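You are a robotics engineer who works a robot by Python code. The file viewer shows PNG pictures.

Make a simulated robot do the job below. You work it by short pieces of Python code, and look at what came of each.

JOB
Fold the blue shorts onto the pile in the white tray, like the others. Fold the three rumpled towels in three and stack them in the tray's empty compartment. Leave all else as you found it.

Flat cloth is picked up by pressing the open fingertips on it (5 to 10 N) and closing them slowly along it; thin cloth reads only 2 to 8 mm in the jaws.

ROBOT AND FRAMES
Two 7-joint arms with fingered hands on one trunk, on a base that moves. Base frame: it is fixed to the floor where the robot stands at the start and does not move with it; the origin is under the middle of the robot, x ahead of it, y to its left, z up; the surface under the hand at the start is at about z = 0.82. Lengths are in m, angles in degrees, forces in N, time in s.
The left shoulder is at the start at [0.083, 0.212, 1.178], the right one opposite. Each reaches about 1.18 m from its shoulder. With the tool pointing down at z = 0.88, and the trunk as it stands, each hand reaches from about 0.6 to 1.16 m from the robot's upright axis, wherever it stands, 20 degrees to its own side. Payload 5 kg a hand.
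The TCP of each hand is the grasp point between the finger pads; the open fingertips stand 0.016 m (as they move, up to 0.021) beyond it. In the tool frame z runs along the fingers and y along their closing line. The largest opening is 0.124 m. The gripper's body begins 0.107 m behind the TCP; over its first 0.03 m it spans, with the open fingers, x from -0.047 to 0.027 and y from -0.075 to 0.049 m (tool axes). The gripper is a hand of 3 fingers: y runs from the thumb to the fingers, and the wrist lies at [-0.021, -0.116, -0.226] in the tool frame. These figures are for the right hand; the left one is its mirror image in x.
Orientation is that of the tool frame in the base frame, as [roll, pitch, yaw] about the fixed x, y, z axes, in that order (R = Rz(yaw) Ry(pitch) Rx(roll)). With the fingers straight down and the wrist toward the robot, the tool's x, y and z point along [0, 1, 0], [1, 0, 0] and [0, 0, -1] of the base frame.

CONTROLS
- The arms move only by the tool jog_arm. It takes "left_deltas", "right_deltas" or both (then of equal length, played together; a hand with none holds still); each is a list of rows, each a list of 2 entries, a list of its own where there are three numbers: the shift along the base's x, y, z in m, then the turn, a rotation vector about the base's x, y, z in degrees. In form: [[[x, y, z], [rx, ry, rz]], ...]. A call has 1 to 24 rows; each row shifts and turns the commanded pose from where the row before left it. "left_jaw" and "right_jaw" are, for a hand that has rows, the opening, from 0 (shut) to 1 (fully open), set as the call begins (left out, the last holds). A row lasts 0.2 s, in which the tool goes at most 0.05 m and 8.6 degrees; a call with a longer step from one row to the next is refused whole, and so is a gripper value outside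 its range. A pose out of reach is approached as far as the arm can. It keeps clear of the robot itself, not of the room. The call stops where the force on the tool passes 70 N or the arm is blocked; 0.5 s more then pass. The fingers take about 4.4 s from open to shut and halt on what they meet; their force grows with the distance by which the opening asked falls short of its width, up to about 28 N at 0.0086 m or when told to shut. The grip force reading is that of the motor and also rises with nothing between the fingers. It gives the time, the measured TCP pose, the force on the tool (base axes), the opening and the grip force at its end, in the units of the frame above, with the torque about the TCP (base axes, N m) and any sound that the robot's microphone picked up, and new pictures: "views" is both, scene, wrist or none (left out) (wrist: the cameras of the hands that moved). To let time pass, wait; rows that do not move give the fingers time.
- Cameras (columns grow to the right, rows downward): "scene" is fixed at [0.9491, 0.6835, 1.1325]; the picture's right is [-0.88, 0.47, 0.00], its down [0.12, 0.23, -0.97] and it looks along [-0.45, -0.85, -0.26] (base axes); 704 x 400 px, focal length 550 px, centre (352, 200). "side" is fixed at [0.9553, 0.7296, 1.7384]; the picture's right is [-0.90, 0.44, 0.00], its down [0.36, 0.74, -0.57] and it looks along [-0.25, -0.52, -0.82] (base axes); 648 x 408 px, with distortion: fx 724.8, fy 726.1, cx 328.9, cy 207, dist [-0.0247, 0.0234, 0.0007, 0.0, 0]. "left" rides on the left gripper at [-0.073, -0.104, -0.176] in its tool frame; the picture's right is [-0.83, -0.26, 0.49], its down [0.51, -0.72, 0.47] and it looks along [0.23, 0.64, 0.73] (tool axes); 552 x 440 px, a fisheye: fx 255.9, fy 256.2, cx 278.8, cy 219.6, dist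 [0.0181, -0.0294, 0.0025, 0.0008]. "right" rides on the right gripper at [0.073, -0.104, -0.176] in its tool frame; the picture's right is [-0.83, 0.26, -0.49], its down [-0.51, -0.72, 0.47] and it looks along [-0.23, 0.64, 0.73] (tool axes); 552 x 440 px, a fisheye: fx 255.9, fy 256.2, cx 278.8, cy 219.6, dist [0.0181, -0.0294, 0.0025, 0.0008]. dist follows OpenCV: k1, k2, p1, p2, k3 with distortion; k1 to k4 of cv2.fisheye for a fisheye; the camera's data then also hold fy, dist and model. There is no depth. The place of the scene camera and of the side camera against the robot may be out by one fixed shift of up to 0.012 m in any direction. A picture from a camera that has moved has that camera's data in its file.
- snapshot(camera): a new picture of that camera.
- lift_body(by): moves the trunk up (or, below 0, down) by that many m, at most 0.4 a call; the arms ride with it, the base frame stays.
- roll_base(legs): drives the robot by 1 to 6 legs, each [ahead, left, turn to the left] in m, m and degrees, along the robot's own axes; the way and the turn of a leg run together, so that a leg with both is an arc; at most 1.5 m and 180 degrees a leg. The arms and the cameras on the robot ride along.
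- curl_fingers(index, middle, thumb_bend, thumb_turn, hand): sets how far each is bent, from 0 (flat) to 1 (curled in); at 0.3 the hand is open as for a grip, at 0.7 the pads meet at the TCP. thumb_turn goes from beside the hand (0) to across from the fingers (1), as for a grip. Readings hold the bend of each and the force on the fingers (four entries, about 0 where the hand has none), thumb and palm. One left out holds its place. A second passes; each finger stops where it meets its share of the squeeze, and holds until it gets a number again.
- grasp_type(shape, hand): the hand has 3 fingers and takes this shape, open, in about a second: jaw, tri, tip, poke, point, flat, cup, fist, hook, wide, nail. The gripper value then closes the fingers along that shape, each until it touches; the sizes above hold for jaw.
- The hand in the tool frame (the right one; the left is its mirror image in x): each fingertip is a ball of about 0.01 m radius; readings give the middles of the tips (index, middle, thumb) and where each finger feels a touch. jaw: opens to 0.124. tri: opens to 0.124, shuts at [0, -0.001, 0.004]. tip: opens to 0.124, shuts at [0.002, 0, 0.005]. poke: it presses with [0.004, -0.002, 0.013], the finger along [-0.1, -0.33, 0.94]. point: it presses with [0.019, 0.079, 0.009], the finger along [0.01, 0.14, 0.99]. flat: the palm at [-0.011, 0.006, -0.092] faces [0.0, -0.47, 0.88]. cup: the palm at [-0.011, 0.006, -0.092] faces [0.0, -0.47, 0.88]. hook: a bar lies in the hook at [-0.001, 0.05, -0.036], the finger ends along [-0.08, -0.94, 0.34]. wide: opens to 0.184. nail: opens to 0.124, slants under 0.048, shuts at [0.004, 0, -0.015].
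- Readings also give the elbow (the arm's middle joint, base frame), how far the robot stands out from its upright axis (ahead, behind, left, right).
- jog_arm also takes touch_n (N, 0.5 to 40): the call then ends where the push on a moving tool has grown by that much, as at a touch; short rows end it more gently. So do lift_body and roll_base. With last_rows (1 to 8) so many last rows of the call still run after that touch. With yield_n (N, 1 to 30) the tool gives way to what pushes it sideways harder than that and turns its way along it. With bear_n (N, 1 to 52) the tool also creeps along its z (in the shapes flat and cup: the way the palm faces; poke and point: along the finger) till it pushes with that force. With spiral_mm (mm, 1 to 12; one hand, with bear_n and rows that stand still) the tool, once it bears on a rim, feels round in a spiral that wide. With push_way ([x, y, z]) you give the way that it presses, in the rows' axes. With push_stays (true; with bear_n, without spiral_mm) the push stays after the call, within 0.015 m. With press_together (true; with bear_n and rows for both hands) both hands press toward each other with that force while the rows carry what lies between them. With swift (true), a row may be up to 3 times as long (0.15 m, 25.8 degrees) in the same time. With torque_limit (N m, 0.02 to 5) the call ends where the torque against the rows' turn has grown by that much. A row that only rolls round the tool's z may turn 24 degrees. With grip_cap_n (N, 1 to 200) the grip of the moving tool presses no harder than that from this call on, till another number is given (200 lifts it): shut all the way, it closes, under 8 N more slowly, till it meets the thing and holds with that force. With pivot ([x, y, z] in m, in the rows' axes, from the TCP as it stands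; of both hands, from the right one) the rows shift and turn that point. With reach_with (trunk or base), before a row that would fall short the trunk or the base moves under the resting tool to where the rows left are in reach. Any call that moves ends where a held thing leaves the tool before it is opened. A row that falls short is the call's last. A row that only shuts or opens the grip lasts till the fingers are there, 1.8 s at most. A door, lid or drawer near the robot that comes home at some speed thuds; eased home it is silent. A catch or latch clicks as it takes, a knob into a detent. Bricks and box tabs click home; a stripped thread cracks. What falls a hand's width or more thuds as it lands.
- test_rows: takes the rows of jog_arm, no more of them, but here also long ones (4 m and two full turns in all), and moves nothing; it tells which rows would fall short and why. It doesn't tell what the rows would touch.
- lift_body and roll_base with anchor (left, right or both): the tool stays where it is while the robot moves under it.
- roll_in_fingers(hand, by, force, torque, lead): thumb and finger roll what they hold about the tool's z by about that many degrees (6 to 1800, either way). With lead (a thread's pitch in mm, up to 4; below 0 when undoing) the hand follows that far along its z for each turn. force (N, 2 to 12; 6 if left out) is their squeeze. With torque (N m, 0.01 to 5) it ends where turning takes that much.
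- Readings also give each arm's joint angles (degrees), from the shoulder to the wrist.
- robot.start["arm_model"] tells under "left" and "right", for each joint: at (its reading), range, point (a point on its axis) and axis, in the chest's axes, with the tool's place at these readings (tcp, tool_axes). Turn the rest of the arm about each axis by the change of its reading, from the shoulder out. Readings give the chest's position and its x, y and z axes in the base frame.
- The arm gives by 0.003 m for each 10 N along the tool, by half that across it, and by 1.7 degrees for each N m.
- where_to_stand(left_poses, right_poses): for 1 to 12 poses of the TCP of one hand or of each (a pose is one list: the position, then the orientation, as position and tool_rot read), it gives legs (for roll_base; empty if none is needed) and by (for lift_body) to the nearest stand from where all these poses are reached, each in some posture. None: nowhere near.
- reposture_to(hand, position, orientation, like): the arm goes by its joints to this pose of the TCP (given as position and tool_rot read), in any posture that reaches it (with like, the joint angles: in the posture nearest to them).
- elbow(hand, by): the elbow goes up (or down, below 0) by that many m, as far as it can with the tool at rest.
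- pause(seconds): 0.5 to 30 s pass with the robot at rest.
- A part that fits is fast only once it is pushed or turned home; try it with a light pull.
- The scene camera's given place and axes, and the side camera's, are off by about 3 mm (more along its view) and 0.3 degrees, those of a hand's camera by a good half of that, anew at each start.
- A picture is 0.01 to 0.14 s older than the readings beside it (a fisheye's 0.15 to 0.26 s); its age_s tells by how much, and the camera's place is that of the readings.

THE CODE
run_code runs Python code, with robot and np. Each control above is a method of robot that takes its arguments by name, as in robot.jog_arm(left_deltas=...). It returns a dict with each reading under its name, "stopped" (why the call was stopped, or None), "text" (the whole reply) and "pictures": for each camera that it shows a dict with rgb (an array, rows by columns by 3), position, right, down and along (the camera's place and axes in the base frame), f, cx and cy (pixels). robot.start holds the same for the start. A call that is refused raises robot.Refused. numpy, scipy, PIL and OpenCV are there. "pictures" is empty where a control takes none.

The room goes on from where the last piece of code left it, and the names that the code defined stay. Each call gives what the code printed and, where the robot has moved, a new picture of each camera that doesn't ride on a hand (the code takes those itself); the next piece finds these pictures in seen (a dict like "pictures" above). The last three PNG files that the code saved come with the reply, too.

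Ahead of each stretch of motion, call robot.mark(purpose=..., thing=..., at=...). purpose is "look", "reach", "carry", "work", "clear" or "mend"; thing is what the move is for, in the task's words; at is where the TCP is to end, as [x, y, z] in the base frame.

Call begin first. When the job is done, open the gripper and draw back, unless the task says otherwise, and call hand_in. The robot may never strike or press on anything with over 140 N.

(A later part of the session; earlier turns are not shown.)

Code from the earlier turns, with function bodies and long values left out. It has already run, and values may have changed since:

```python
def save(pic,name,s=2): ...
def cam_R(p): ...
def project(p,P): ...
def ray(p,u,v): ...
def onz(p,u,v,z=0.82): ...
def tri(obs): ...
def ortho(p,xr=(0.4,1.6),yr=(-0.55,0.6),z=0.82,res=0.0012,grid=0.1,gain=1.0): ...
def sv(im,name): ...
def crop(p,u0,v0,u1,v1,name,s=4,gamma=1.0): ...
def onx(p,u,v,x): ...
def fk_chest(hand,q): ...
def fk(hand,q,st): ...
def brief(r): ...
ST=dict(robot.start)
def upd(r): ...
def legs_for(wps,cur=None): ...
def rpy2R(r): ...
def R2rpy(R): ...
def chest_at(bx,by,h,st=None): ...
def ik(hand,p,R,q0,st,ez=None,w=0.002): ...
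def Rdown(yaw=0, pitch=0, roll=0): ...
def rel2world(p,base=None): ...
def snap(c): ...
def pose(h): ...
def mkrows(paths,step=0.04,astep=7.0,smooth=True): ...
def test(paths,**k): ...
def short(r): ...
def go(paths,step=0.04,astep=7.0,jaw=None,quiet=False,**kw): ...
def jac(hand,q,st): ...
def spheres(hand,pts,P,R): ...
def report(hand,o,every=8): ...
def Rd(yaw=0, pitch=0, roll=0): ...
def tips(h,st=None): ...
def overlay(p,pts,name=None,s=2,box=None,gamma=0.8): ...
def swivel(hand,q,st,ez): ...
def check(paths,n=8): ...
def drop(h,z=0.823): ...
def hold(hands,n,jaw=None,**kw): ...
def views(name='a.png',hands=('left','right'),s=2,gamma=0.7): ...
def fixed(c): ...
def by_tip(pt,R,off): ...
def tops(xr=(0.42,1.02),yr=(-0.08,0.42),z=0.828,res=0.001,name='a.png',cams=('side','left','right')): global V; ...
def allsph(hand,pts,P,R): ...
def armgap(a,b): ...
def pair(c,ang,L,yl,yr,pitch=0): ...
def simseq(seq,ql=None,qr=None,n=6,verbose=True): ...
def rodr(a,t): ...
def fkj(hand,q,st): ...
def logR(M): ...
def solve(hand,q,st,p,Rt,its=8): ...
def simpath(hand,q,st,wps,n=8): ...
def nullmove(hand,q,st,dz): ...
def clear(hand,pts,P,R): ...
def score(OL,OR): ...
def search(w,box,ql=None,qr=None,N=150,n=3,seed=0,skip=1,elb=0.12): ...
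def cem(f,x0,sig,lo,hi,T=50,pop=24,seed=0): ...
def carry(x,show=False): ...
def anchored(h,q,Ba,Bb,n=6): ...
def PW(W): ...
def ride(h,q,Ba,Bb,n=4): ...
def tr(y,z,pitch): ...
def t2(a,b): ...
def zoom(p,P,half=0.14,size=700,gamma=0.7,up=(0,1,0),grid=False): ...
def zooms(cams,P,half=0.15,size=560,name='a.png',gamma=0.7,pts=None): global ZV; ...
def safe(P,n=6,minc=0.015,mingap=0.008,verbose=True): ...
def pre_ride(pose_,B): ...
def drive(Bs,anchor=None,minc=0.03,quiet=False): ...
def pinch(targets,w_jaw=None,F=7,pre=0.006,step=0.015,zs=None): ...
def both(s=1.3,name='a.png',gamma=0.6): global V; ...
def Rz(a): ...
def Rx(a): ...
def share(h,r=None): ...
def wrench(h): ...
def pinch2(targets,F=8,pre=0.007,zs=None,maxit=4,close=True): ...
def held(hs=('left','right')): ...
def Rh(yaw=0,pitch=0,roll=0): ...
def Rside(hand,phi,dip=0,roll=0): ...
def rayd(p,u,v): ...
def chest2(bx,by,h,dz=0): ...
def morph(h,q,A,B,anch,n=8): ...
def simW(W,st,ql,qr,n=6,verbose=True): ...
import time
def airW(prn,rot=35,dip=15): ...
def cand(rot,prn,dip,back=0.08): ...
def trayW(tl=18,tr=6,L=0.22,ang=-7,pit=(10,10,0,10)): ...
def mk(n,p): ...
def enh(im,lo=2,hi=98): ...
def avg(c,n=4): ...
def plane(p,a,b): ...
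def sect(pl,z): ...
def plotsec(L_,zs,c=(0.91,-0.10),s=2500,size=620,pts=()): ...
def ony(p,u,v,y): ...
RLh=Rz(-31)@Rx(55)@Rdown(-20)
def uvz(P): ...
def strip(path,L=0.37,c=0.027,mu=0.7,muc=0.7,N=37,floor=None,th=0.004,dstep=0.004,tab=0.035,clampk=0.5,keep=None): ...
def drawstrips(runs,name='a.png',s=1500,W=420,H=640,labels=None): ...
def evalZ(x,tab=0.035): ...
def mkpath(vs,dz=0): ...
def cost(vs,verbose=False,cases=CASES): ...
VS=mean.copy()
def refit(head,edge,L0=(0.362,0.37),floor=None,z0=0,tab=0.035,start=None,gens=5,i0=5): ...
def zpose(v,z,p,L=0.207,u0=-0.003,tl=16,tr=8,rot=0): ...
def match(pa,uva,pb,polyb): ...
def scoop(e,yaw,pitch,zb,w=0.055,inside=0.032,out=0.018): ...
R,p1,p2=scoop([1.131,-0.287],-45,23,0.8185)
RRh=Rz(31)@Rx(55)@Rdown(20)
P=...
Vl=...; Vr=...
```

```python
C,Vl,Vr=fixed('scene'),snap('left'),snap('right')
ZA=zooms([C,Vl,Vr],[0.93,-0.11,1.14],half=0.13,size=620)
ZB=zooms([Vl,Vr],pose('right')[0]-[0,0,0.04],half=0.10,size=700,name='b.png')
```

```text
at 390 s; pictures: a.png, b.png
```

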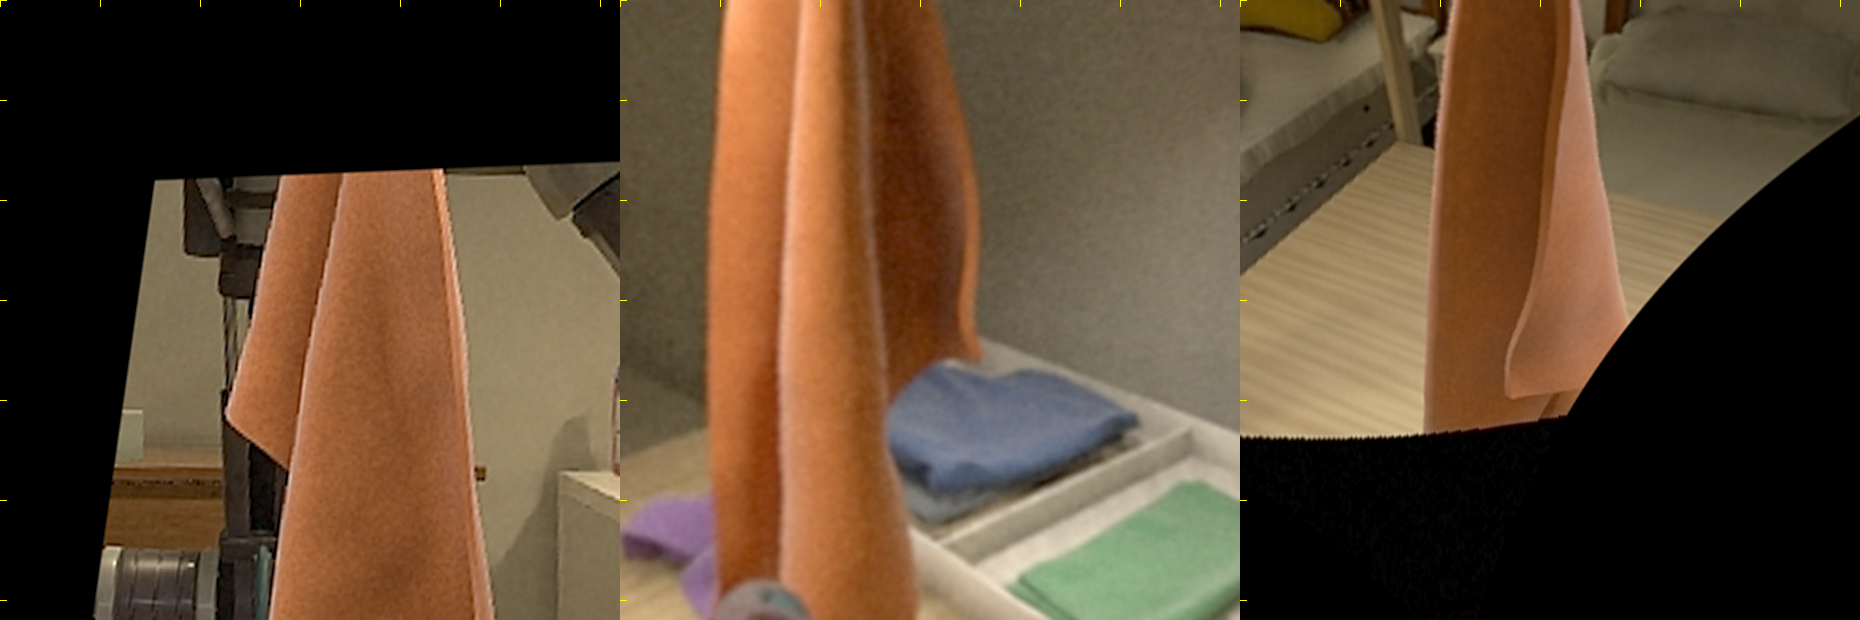

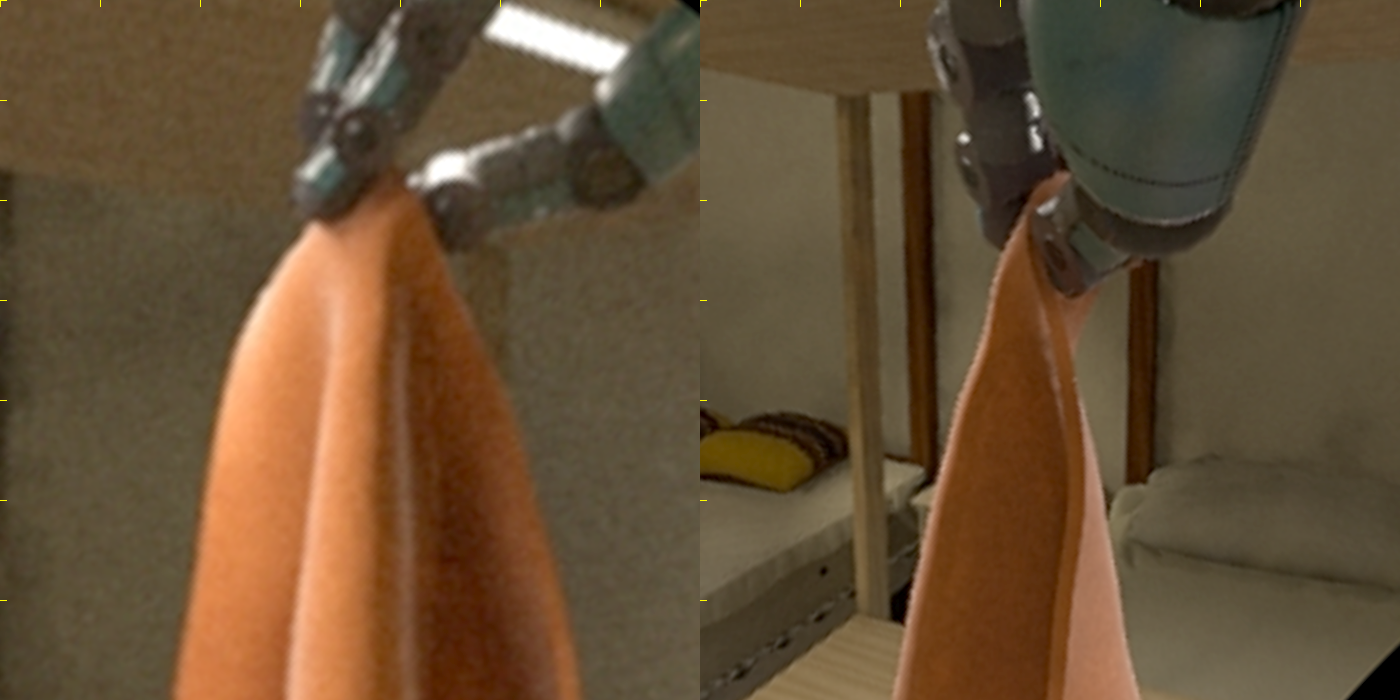

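```python
G=tri([(ZA[1],980-620,357),(ZA[2],1510-1240,397)]); print(G)
print(tri([(ZA[0],225,417),(ZA[1],945-620,362)]),tri([(ZA[0],225,417),(ZA[1],980-620,357)]))
L2={'left edge':plane(ZA[1],(975-620,200),(975-620,350)),'right edge':plane(ZA[2],(1530-1240,300),(1507-1240,390)),'scene E':plane(ZA[0],(270,220),(227,410)),
    'right E':plane(ZA[2],(1595-1240,150),(1625-1240,315)),
    'right sil':plane(ZA[2],(1435-1240,180),(1426-1240,420)),'left sil':plane(ZA[1],(788-620,200),(780-620,500)),'left sil2':plane(ZA[1],(875-620,250),(900-620,500)),'scene sil':plane(ZA[0],(445,190),(490,560)),'scene sil2':plane(ZA[0],(330,220),(275,580)),'left sil0':plane(ZA[1],(710-620,200),(715-620,550))}
plotsec(L2,[1.10,1.13],pts=[G[0]],c=(0.91,-0.09))
for uv in [(1510,397),(1545,394),(1580,390)]:
    print([onz(ZA[2],uv[0]-1240,uv[1],z).round(3).tolist() for z in (1.10,1.09,1.08)])
for uv in [(980,357),(960,360),(945,362),(920,375),(890,400)]:
    print([onz(ZA[1],uv[0]-620,uv[1],z).round(3).tolist() for z in (1.10,1.09,1.08)])
```

```text
(array([ 0.9265, -0.1438,  1.126 ]), array([0.0036, 0.0036]))
(array([ 0.9662, -0.0856,  1.0983]), array([0.0022, 0.0022])) (array([ 0.9682, -0.104 ,  1.101 ]), array([0.0061, 0.0061]))
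[[0.919, -0.131, 1.1], [0.916, -0.125, 1.09], [0.912, -0.118, 1.08]]
[[0.933, -0.124, 1.1], [0.93, -0.117, 1.09], [0.927, -0.11, 1.08]]
[[0.947, -0.116, 1.1], [0.945, -0.108, 1.09], [0.943, -0.101, 1.08]]
[[0.985, -0.093, 1.1], [1.006, -0.076, 1.09], [1.027, -0.059, 1.08]]
[[0.975, -0.089, 1.1], [0.995, -0.071, 1.09], [1.016, -0.054, 1.08]]
[[0.968, -0.085, 1.1], [0.988, -0.068, 1.09], [1.008, -0.05, 1.08]]
[[0.947, -0.088, 1.1], [0.966, -0.071, 1.09], [0.984, -0.053, 1.08]]
[[0.917, -0.099, 1.1], [0.933, -0.082, 1.09], [0.95, -0.065, 1.08]]
at 390 s; pictures: a.png
```

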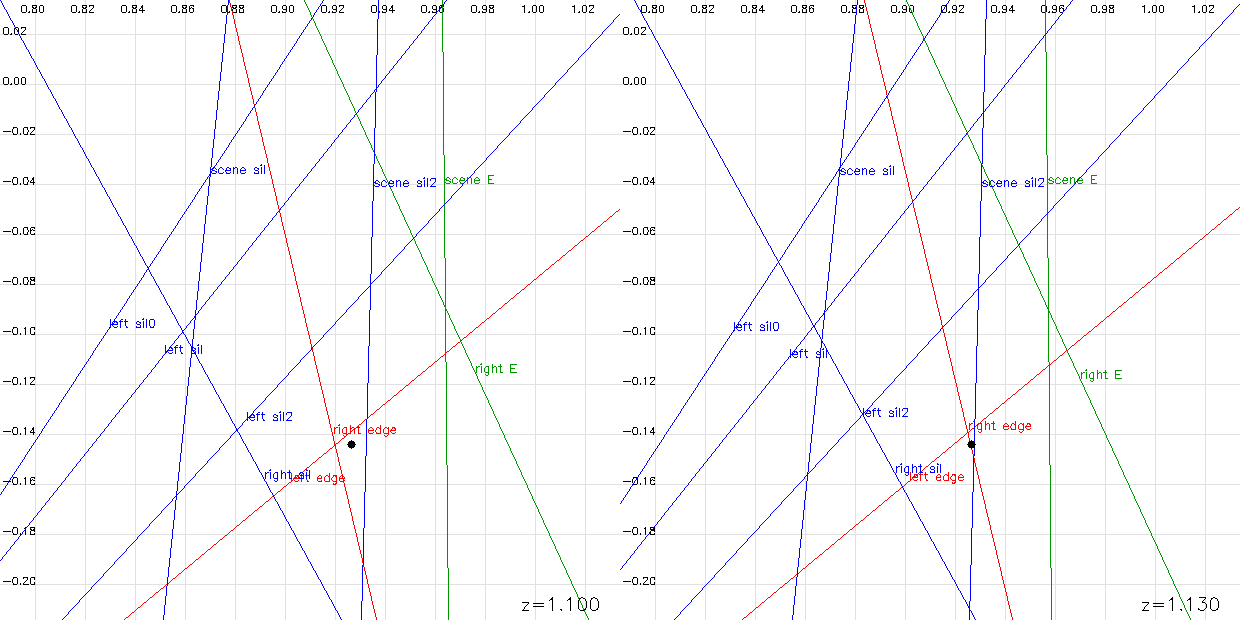

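```python
er=[(270,397),(267,365),(280,325),(292,285),(303,220),(312,150),(322,80)]
for uv in [(358,345),(353,315),(355,270),(358,220),(352,150),(335,70)]: print(match(ZA[1],uv,ZA[2],er))
br=[(270,397),(305,394),(340,390)]
for uv in [(350,359),(340,360),(330,361)]: print(match(ZA[1],uv,ZA[2],br))
Rg=Rside('left',45,16)
g=np.array([0.9265,-0.1438,1.128])+0.025*np.array([0.0,0.25,0.97])+0.031*np.array([0.66,0.66,-0.33]); print(g)
pre=g-Rg[:,2]*0.08
safe({'left':[(pre,Rg),(g,Rg)]})
```

```text
(array([ 0.9243, -0.1408,  1.1333]), array([0., 0.]), array([267., 369.]))
(array([ 0.9257, -0.137 ,  1.1444]), array([0.0001, 0.0001]), array([273., 346.]))
(array([ 0.9296, -0.1344,  1.1616]), array([0., 0.]), array([284., 313.]))
(array([ 0.9332, -0.1326,  1.1806]), array([0.0002, 0.0002]), array([294., 274.]))
(array([ 0.9354, -0.1273,  1.207 ]), array([0.0002, 0.0002]), array([305., 203.]))
(array([ 0.936 , -0.1175,  1.2368]), array([0., 0.]), array([319.,  99.]))
(array([ 0.9483, -0.1208,  1.1132]), array([0.0037, 0.0037]), array([340., 390.]))
(array([ 0.9454, -0.1191,  1.1121]), array([0.0053, 0.0053]), array([335., 391.]))
(array([ 0.9446, -0.1156,  1.1099]), array([0.0068, 0.0068]), array([336., 390.]))
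[ 0.947  -0.1171  1.142 ]
OK  gap 0.029 | left clr [0.19  0.186 0.253] err 0.000 elbz 0.92
at 390 s; pictures: scene, side
```

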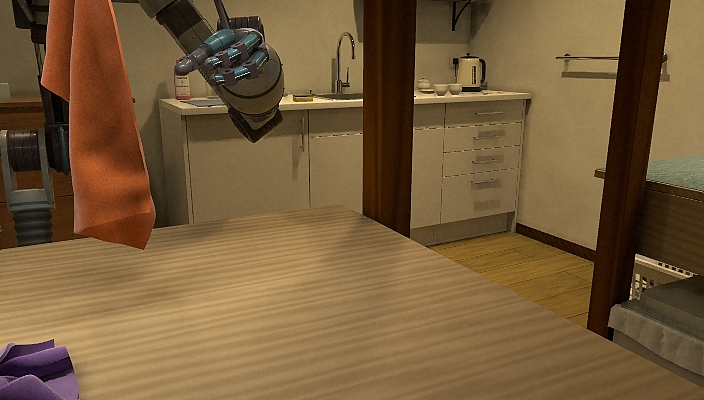

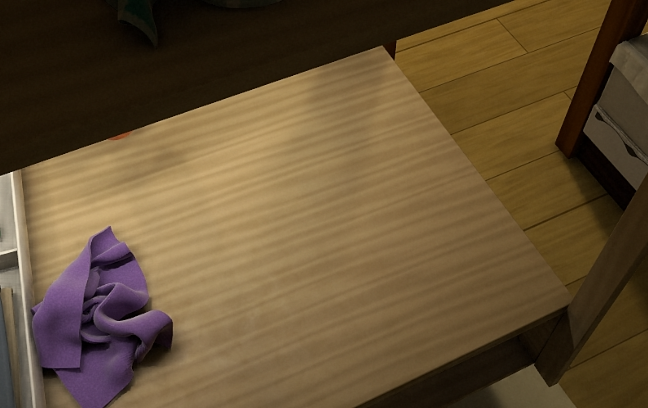

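```python
Rg=Rside('left',50,14); g=np.array([0.952,-0.118,1.146]); pre=g-Rg[:,2]*0.075+Rg[:,1]*-0.004
P={'left':[([0.83,-0.195,1.15],Rside('left',42,16)),(pre,Rg),(g,Rg)]}
if safe(P):
    robot.mark(purpose='reach',thing='orange towel',at=g.tolist())
    r=go(P,step=[0.04,0.035,0.022],jaw={'left':0.32},quiet=True); time.sleep(0.6)
    Vl,Vr=snap('left'),snap('right'); T=tips('left')
    ZA=zooms([Vl,Vr],g,half=0.08,size=700,pts=list(T))
```

```text
OK  gap 0.019 | left clr [0.181 0.189 0.258] err 0.000 elbz 0.92
at 394 s; pictures: scene, side, a.png
```

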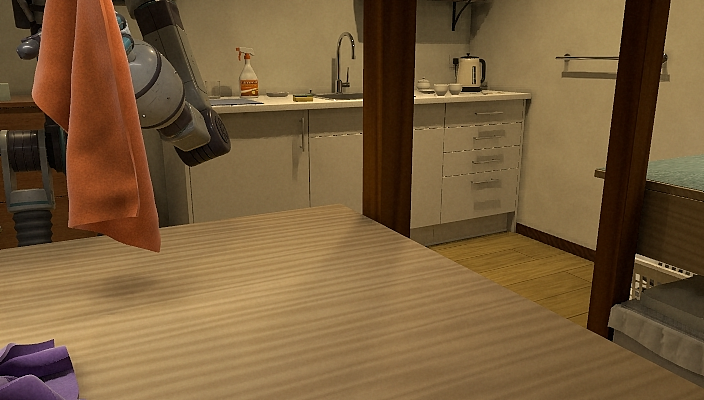

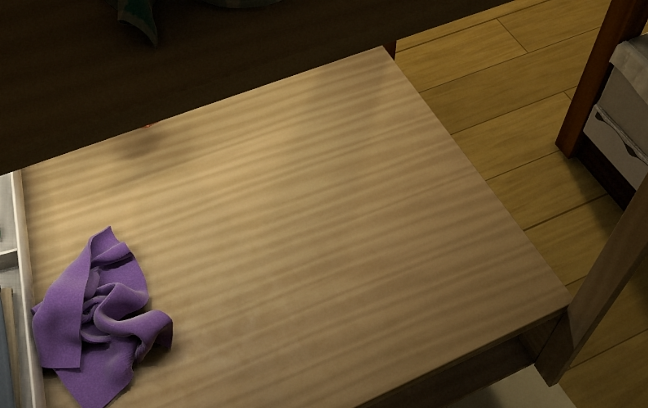

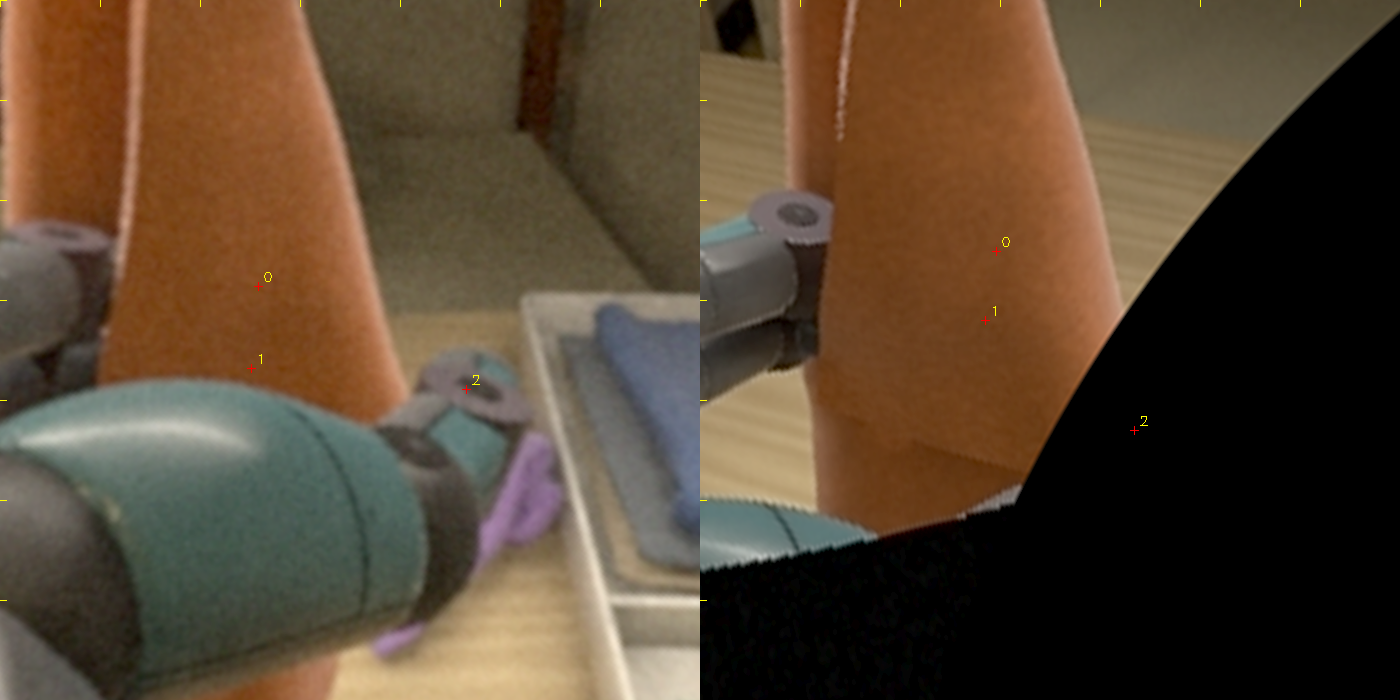

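```python
r=hold(['left'],2,jaw=0); ok=held()
W=[((np.array([0.87,-0.125,1.20]),Rside('left',28,42)),(np.array([0.965,-0.08,1.315]),RRh)),
   ((np.array([0.84,-0.095,1.275]),Rx(20)@Rdown(-35,10)),(np.array([1.005,-0.10,1.285]),Rz(40)@Rx(55)@Rdown(12))),
   ((np.array([0.87,-0.075,1.30]),Rz(-15)@Rx(38)@Rdown(-22)),(np.array([1.005,-0.14,1.21]),Rz(50)@Rx(52)@Rdown(0))),
   ((np.array([0.93,-0.06,1.305]),RLh),(np.array([1.075,-0.15,1.12]),Rside('right',168,14)))]
print([round(float(np.linalg.norm(a[0]-b[0])),3) for a,b in W],np.linalg.norm(pose('left')[0]-pose('right')[0]))
if ok and safe(PW(W)):
    robot.mark(purpose='reach',thing='orange towel',at=[0.96,-0.11,1.11])
    r=go(PW(W[:3]),step=0.035,quiet=True); ok=held()
    Vl,Vr=snap('left'),snap('right'); both(name='b.png')
    if ok:
        r=hold(['right'],1,jaw=0.36)
        r=go(PW(W[3:])); held(['left']); time.sleep(3)
        C,Vl,Vr=fixed('scene'),snap('left'),snap('right')
        ZA=zooms([C,Vl,Vr],[0.95,-0.10,1.12],half=0.19,size=620)
```

```text
grip {'left': (27.9, [0.0081, 0.0034, -0.0108]), 'right': (28.4, [0.0027, 0.0025, -0.0136])}
[0.156, 0.165, 0.175, 0.252] 0.18113679913258926
OK  gap 0.027 | left clr [0.105 0.201 0.083] err 0.000 elbz 1.19 | right clr [0.098 0.215 0.088] err 0.000 elbz 1.07 
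grip {'left': (27.9, [0.0064, 0.0034, -0.0108]), 'right': (28.7, [0.0039, 0.0025, -0.0136])}
t=410.3 stop=None
 L p[0.9295, -0.0593, 1.3052] rot[126.5, -16.5, 137.2] F[1.1, 2.3, -2.4] w0.0000 g28.0 ff[0.0, 0.1, 0.0, 0.1, 0.1, 0.0] elb[0.45, -0.51, 1.19] q[67, 40, -48, 106, 47, -25, 4]
 R p[1.0746, -0.1505, 1.1189] rot[179.6, -75.9, 168.4] F[0.3, 0.0, 0.7] w0.0445 g0.1 ff[0.0, 0.0, 0.1, 0.0, 0.1, 0.0] elb[1.5, -0.68, 1.07] q[33, 46, -30, 109, 65, -25, 70]
 base [0.9473, -0.8667, 89.7] chest [0.9504, -0.8699, 1.3742]
  + left joints allow a turn about the tool's z of: [10.0, -150.0]
  + right joints allow a turn about the tool's z of: [140.0, -10.0]
grip {'left': (28.0, [0.0064, 0.0034, -0.0108])}
at 415 s; pictures: scene, side, b.png, a.png
```

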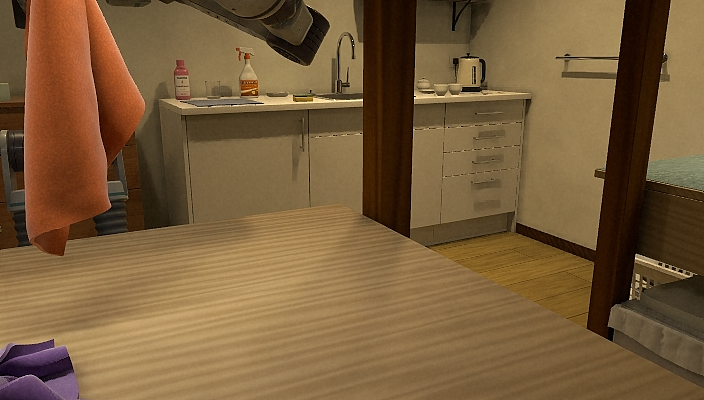

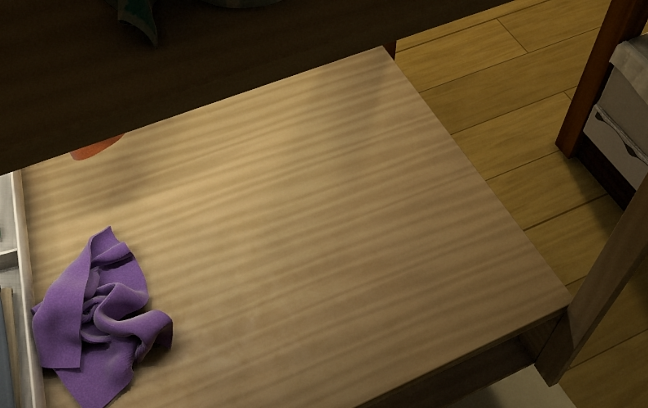

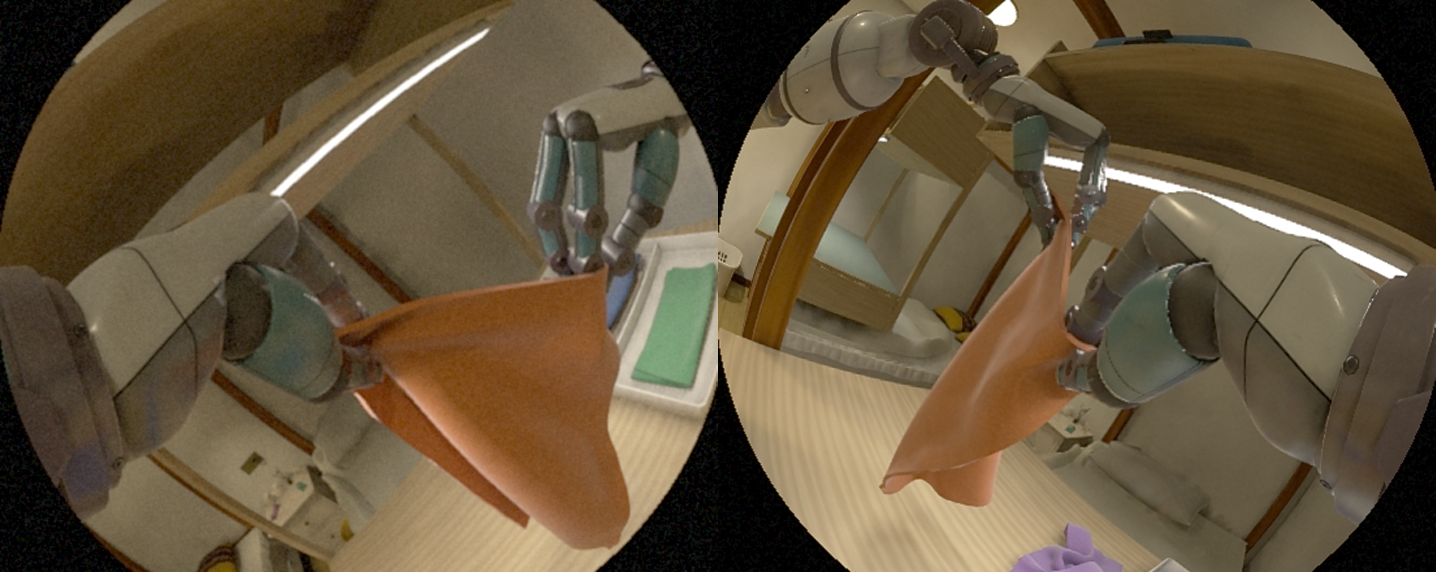

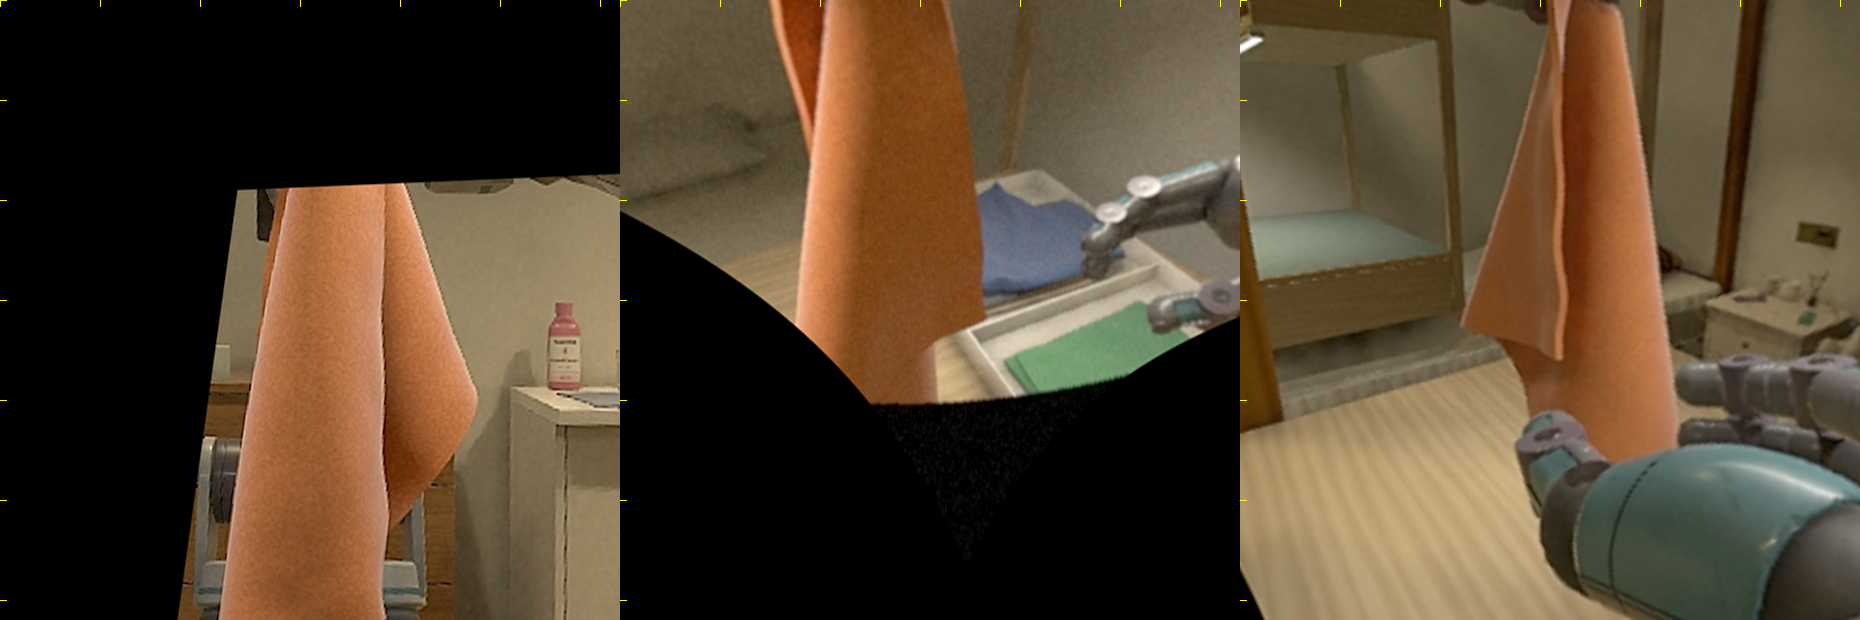

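```python
G=tri([(ZA[1],987-620,317),(ZA[2],1560-1240,358)]); print(G, np.linalg.norm(G[0]-pose('left')[0]))
er=[(320,358),(320,330),(322,290),(319,250),(318,200),(320,100)]
for uv in [(362,285),(363,250),(357,190),(348,110)]: print(match(ZA[1],uv,ZA[2],er))
br=[(320,358),(290,350),(255,340),(228,333)]
for uv in [(345,326),(325,336),(312,346)]: print(match(ZA[1],uv,ZA[2],br))
ZB=zooms([snap('left'),snap('right')],pose('left')[0]-[0,0,0.01],half=0.07,size=700,name='b.png',pts=list(tips('left')))
```

```text
(array([ 0.9839, -0.116 ,  1.1062]), array([0.0019, 0.0019])) 0.2139515131986683
(array([ 0.9785, -0.1129,  1.1362]), array([0., 0.]), array([321., 301.]))
(array([ 0.9763, -0.113 ,  1.1628]), array([0.0001, 0.0001]), array([319., 253.]))
(array([ 0.9711, -0.1099,  1.199 ]), array([0., 0.]), array([318., 183.]))
(array([ 0.9661, -0.1054,  1.2364]), array([0., 0.]), array([320., 107.]))
(array([ 0.9723, -0.1081,  1.099 ]), array([0.0009, 0.0009]), array([320., 358.]))
(array([ 0.96  , -0.1028,  1.093 ]), array([0., 0.]), array([316., 357.]))
(array([ 0.9488, -0.1042,  1.0914]), array([0., 0.]), array([303., 354.]))
at 416 s; pictures: b.png
```

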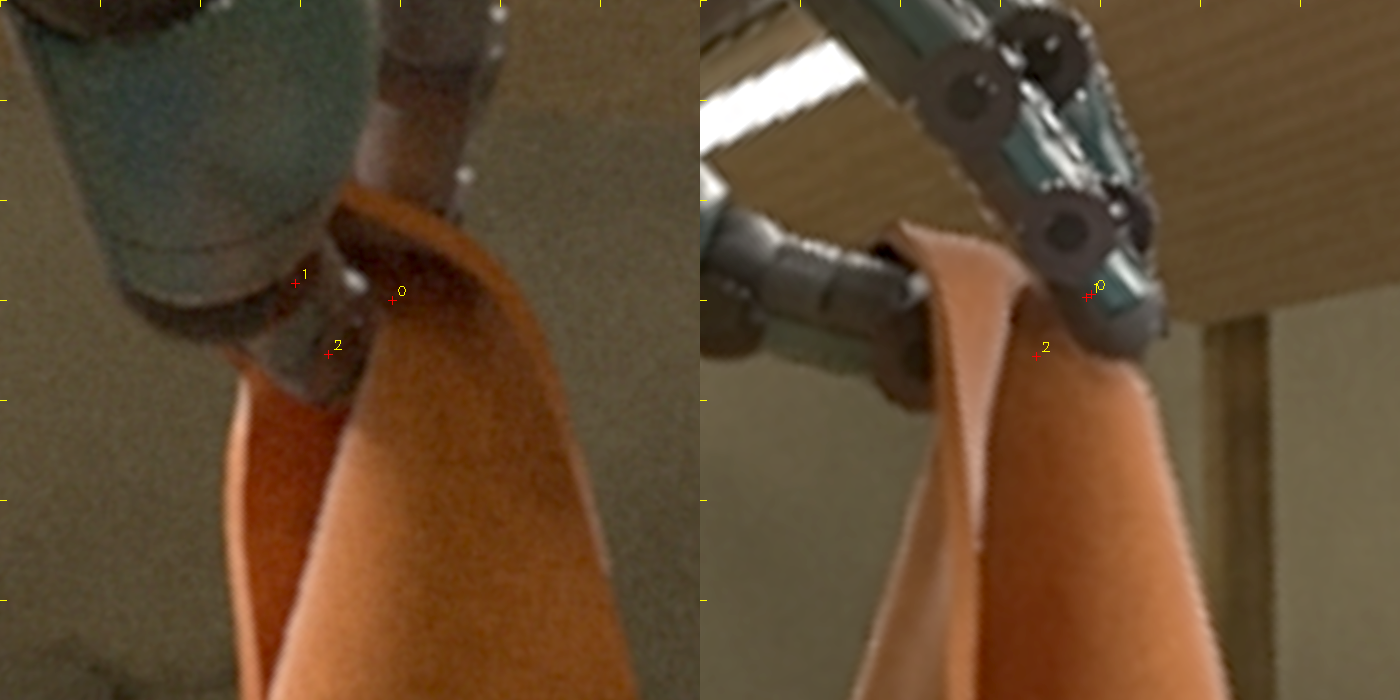

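```python
Rg=Rside('right',169,13); g=np.array([0.946,-0.118,1.123]); pre=g-Rg[:,2]*0.065
P={'right':[(pre,Rg),(g,Rg)]}
if safe(P):
    robot.mark(purpose='reach',thing='orange towel',at=g.tolist())
    r=go(P,step=0.025,quiet=True); time.sleep(0.3)
    Vl,Vr=snap('left'),snap('right'); T=tips('right')
    ZA=zooms([Vl,Vr],g,half=0.08,size=620,pts=list(T))
```

```text
OK  gap 0.132 | right clr [0.142 0.184 0.233] err 0.000 elbz 1.02
at 419 s; pictures: scene, side, a.png
```

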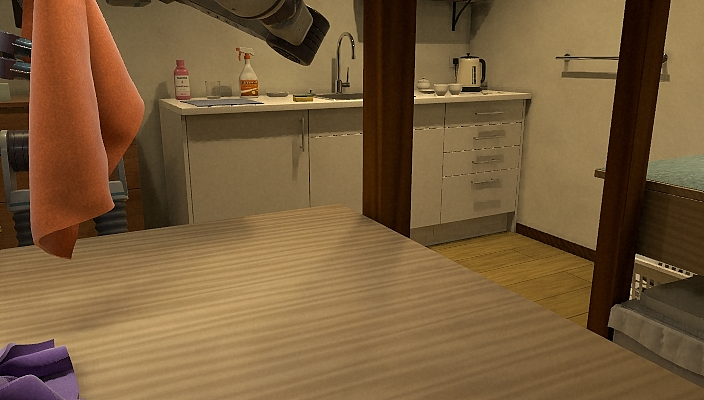

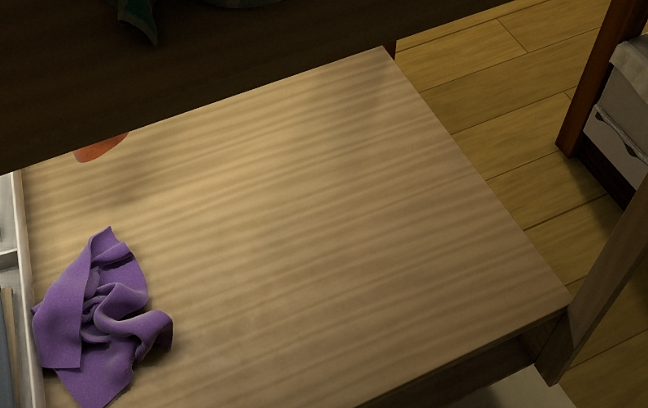

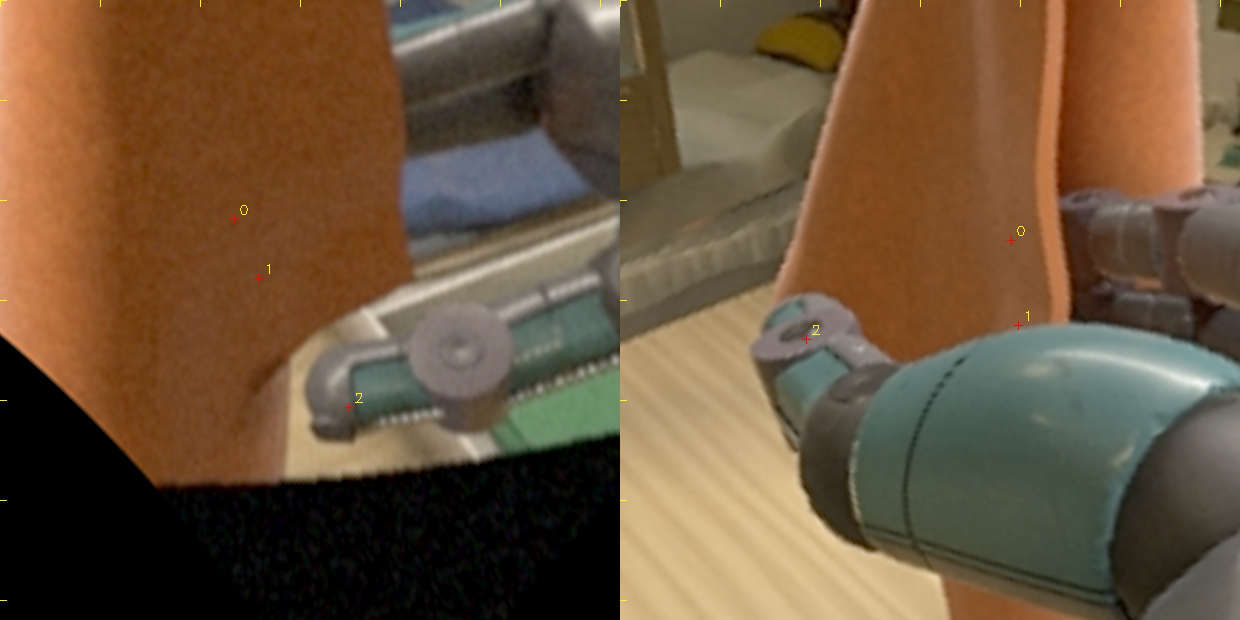

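```python
r=hold(['right'],2,jaw=0); held()
Lg=np.linalg.norm(pose('left')[0]-pose('right')[0]); print(Lg)
LL=0.188; TL,TR_=20,10
Wsp=[((np.array([0.935,-0.08,1.30]),Rx(35)@Rdown(-27)),(np.array([1.05,-0.125,1.175]),Rside('right',178,42))),
   pair([1.06,-0.10,1.285],-4,LL,-TL,TR_,14),zpose(-0.03,0.45,11,L=LL,u0=-0.012,tl=TL,tr=TR_,rot=2)]
Wt=[zpose(r_[0]+0.01,r_[1]+0.018,r_[2],L=LL,u0=-0.012,tl=TL,tr=TR_,rot=2) for r_ in mkpath(VS)[::4]]
HEAP=(0.96,1.5,-0.18,0.4,0,0.825)
q=np.array(ST['right_joint angles'],float)
for dz in (0,-0.1):
    simW(Wsp+Wt,ST,ST['left_joint angles'],nullmove('right',q,ST,dz) if dz else q,n=3)
```

```text
grip {'left': (28.3, [0.0064, 0.0034, -0.0108]), 'right': (27.5, [0.0072, 0.0002, -0.0091])}
0.1911534723723323
left maxerr 0.000 min clear post/table/shelf [0.134 0.164 0.06 ]
    [ 0.93 -0.08  1.3 ] [ 70.  28. -46. 111.  24. -73.  25.] elb [ 0.54 -0.46  1.19] [0.13 0.29 0.09]
    [ 0.97 -0.09  1.28] [ 76.  21. -44. 102.  38. -88.  28.] elb [ 0.59 -0.42  1.21] [0.14 0.31 0.06]
    [ 1.16 -0.1   1.28] [ 81.   3. -52.  88.  32. -89.  34.] elb [ 0.74 -0.39  1.24] [0.17 0.32 0.06]
    [ 1.16 -0.14  1.23] [ 76.   5. -54.  95.  31. -91.  37.] elb [ 0.73 -0.4   1.21] [0.25 0.31 0.08]
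    [ 1.17 -0.07  1.19] [ 77.   3. -55.  83.  30. -81.  33.] elb [ 0.75 -0.4   1.21] [0.25 0.31 0.07]
    [ 1.18 -0.01  1.1 ] [ 75.  -0. -56.  68.  30. -70.  28.] elb [ 0.77 -0.41  1.19] [0.27 0.29 0.06]
    [ 1.16 -0.1   1.02] [ 66.   5. -59.  81.  27. -74.  34.] elb [ 0.73 -0.44  1.12] [0.27 0.23 0.1 ]
    [ 1.16 -0.12  0.94] [ 63.   4. -59.  76.  31. -74.  32.] elb [ 0.74 -0.45  1.1 ] [0.28 0.22 0.18]
    [ 1.17 -0.04  0.88] [ 70.  -9. -56.  40.  42. -66.  16.] elb [ 0.84 -0.43  1.16] [0.3  0.16 0.21]
right maxerr 0.000 min clear post/table/shelf [0.015 0.16  0.08 ]
    [ 1.05 -0.13  1.18] [ 56.  45. -39. 106.  65. -55.  62.] elb [ 1.49 -0.57  1.15] [0.14 0.23 0.15]
    [ 1.15 -0.11  1.28] [ 81.  47. -52. 110.  47. -82.  43.] elb [ 1.5  -0.52  1.28] [0.13 0.35 0.08]
    [ 1.35 -0.12  1.27] [ 75.  64. -47. 105.  60. -72.  29.] elb [ 1.58 -0.63  1.3 ] [0.05 0.43 0.08]
    [ 1.34 -0.16  1.23] [ 70.  69. -47. 111.  59. -69.  34.] elb [ 1.6  -0.67  1.3 ] [0.03 0.48 0.1 ]
    [ 1.35 -0.09  1.19] [ 70.  62. -49. 100.  56. -65.  28.] elb [ 1.57 -0.62  1.27] [0.04 0.43 0.09]
    [ 1.36 -0.03  1.1 ] [ 68.  55. -52.  87.  54. -59.  23.] elb [ 1.54 -0.59  1.24] [0.02 0.36 0.09]
    [ 1.35 -0.12  1.01] [ 59.  62. -53.  98.  52. -56.  31.] elb [ 1.57 -0.64  1.22] [0.02 0.28 0.13]
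    [ 1.35 -0.14  0.94] [ 57.  59. -56.  93.  56. -58.  29.] elb [ 1.56 -0.64  1.2 ] [0.04 0.22 0.21]
    [ 1.36 -0.06  0.88] [ 64.  45. -58.  66.  64. -63.  13.] elb [ 1.48 -0.55  1.18] [0.02 0.16 0.23]
armgap [0.115 0.031 0.031 0.031 0.031 0.031 0.031 0.032 0.032]
left maxerr 0.000 min clear post/table/shelf [0.134 0.164 0.06 ]
    [ 0.93 -0.08  1.3 ] [ 70.  28. -46. 111.  24. -73.  25.] elb [ 0.54 -0.46  1.19] [0.13 0.29 0.09]
    [ 0.97 -0.09  1.28] [ 76.  21. -44. 102.  38. -88.  28.] elb [ 0.59 -0.42  1.21] [0.14 0.31 0.06]
    [ 1.16 -0.1   1.28] [ 81.   3. -52.  88.  32. -89.  34.] elb [ 0.74 -0.39  1.24] [0.17 0.32 0.06]
    [ 1.16 -0.14  1.23] [ 76.   5. -54.  95.  31. -91.  37.] elb [ 0.73 -0.4   1.21] [0.25 0.31 0.08]
    [ 1.17 -0.07  1.19] [ 77.   3. -55.  83.  30. -81.  33.] elb [ 0.75 -0.4   1.21] [0.25 0.31 0.07]
    [ 1.18 -0.01  1.1 ] [ 75.  -0. -56.  68.  30. -70.  28.] elb [ 0.77 -0.41  1.19] [0.27 0.29 0.06]
    [ 1.16 -0.1   1.02] [ 66.   5. -59.  81.  27. -74.  34.] elb [ 0.73 -0.44  1.12] [0.27 0.23 0.1 ]
    [ 1.16 -0.12  0.94] [ 63.   4. -59.  76.  31. -74.  32.] elb [ 0.74 -0.45  1.1 ] [0.28 0.22 0.18]
    [ 1.17 -0.04  0.88] [ 70.  -9. -56.  40.  42. -66.  16.] elb [ 0.84 -0.43  1.16] [0.3  0.16 0.21]
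right maxerr 0.000 min clear post/table/shelf [0.045 0.16  0.08 ]
    [ 1.05 -0.13  1.18] [ 43.  16.  -6. 106.  49. -83.  43.] elb [ 1.3  -0.57  1.01] [0.21 0.18 0.15]
    [ 1.15 -0.11  1.29] [ 64.  31. -25. 110.  32. -97.  26.] elb [ 1.39 -0.49  1.16] [0.18 0.21 0.08]
    [ 1.35 -0.12  1.27] [ 57.  44. -12. 105.  45. -92.  15.] elb [ 1.49 -0.57  1.16] [0.07 0.29 0.08]
    [ 1.34 -0.16  1.23] [ 48.  47.  -9. 111.  45. -90.  17.] elb [ 1.51 -0.61  1.14] [0.07 0.32 0.1 ]
    [ 1.35 -0.09  1.19] [ 51.  43. -13. 100.  42. -84.  12.] elb [ 1.48 -0.58  1.13] [0.06 0.3  0.09]
    [ 1.36 -0.03  1.1 ] [ 51.  38. -17.  87.  39. -75.   7.] elb [ 1.45 -0.57  1.11] [0.04 0.28 0.09]
    [ 1.35 -0.12  1.01] [ 38.  42. -14.  98.  39. -74.  12.] elb [ 1.48 -0.65  1.07] [0.05 0.25 0.13]
    [ 1.35 -0.14  0.94] [ 36.  41. -16.  93.  41. -76.  11.] elb [ 1.47 -0.65  1.06] [0.07 0.21 0.21]
    [ 1.36 -0.06  0.88] [ 50.  33. -23.  66.  42. -77.   1.] elb [ 1.41 -0.56  1.08] [0.05 0.16 0.23]
armgap [0.115 0.031 0.031 0.031 0.031 0.031 0.031 0.032 0.032]
at 425 s; pictures: scene, side
```

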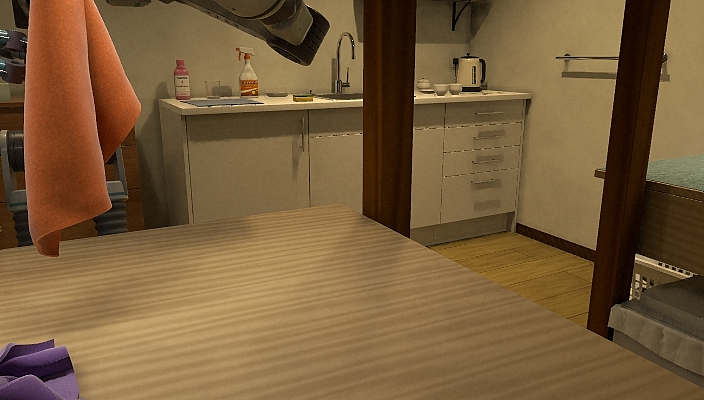

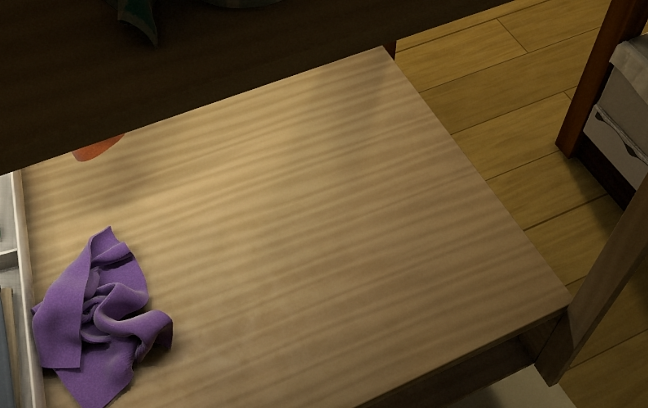

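```python
robot.mark(purpose='carry',thing='orange towel',at=Wsp[-1][1][0].round(3).tolist())
r=upd(robot.elbow(hand='right',by=-0.10))
Wsp[1]=pair([1.04,-0.10,1.285],-4,LL,-TL,TR_,13)
if safe(PW(Wsp[:2])):
    r=go(PW(Wsp[:2]),step=0.035); held(); time.sleep(2.5)
    C,Vl,Vr=fixed('scene'),snap('left'),snap('right')
    ZA=zooms([C,Vl,Vr],[1.03,-0.10,0.95],half=0.2,size=620)
    ZB=zooms([Vl,Vr],[1.04,-0.10,1.28],half=0.17,size=800,name='b.png')
```

```text
OK  gap 0.031 | left clr [0.127 0.291 0.058] err 0.000 elbz 1.22 | right clr [0.17  0.167 0.078] err 0.000 elbz 1.19 
t=431.3 stop=None
 L p[0.9462, -0.094, 1.2846] rot[167.7, -4.7, 156.4] F[0.1, 1.1, -0.3] w0.0000 g28.0 ff[0.0, 0.0, 0.1, 0.1, 0.1, 0.0] elb[0.57, -0.43, 1.22] q[76, 23, -44, 102, 40, -89, 27]
 R p[1.1339, -0.107, 1.285] rot[167.1, 2.1, -174.3] F[-0.2, 0.4, 0.3] w0.0000 g27.9 ff[0.1, 0.1, 0.0, 0.1, 0.0, 0.0] elb[1.43, -0.49, 1.2] q[69, 36, -34, 109, 38, -94, 34]
 base [0.9473, -0.8667, 89.7] chest [0.9506, -0.8695, 1.374]
  + left joints allow a turn about the tool's z of: [190.0, -50.0]
  + right joints allow a turn about the tool's z of: [40.0, -210.0]
grip {'left': (28.0, [0.0073, 0.0034, -0.0108]), 'right': (27.9, [0.0081, 0.0006, -0.0088])}
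at 434 s; pictures: scene, side, a.png, b.png
```

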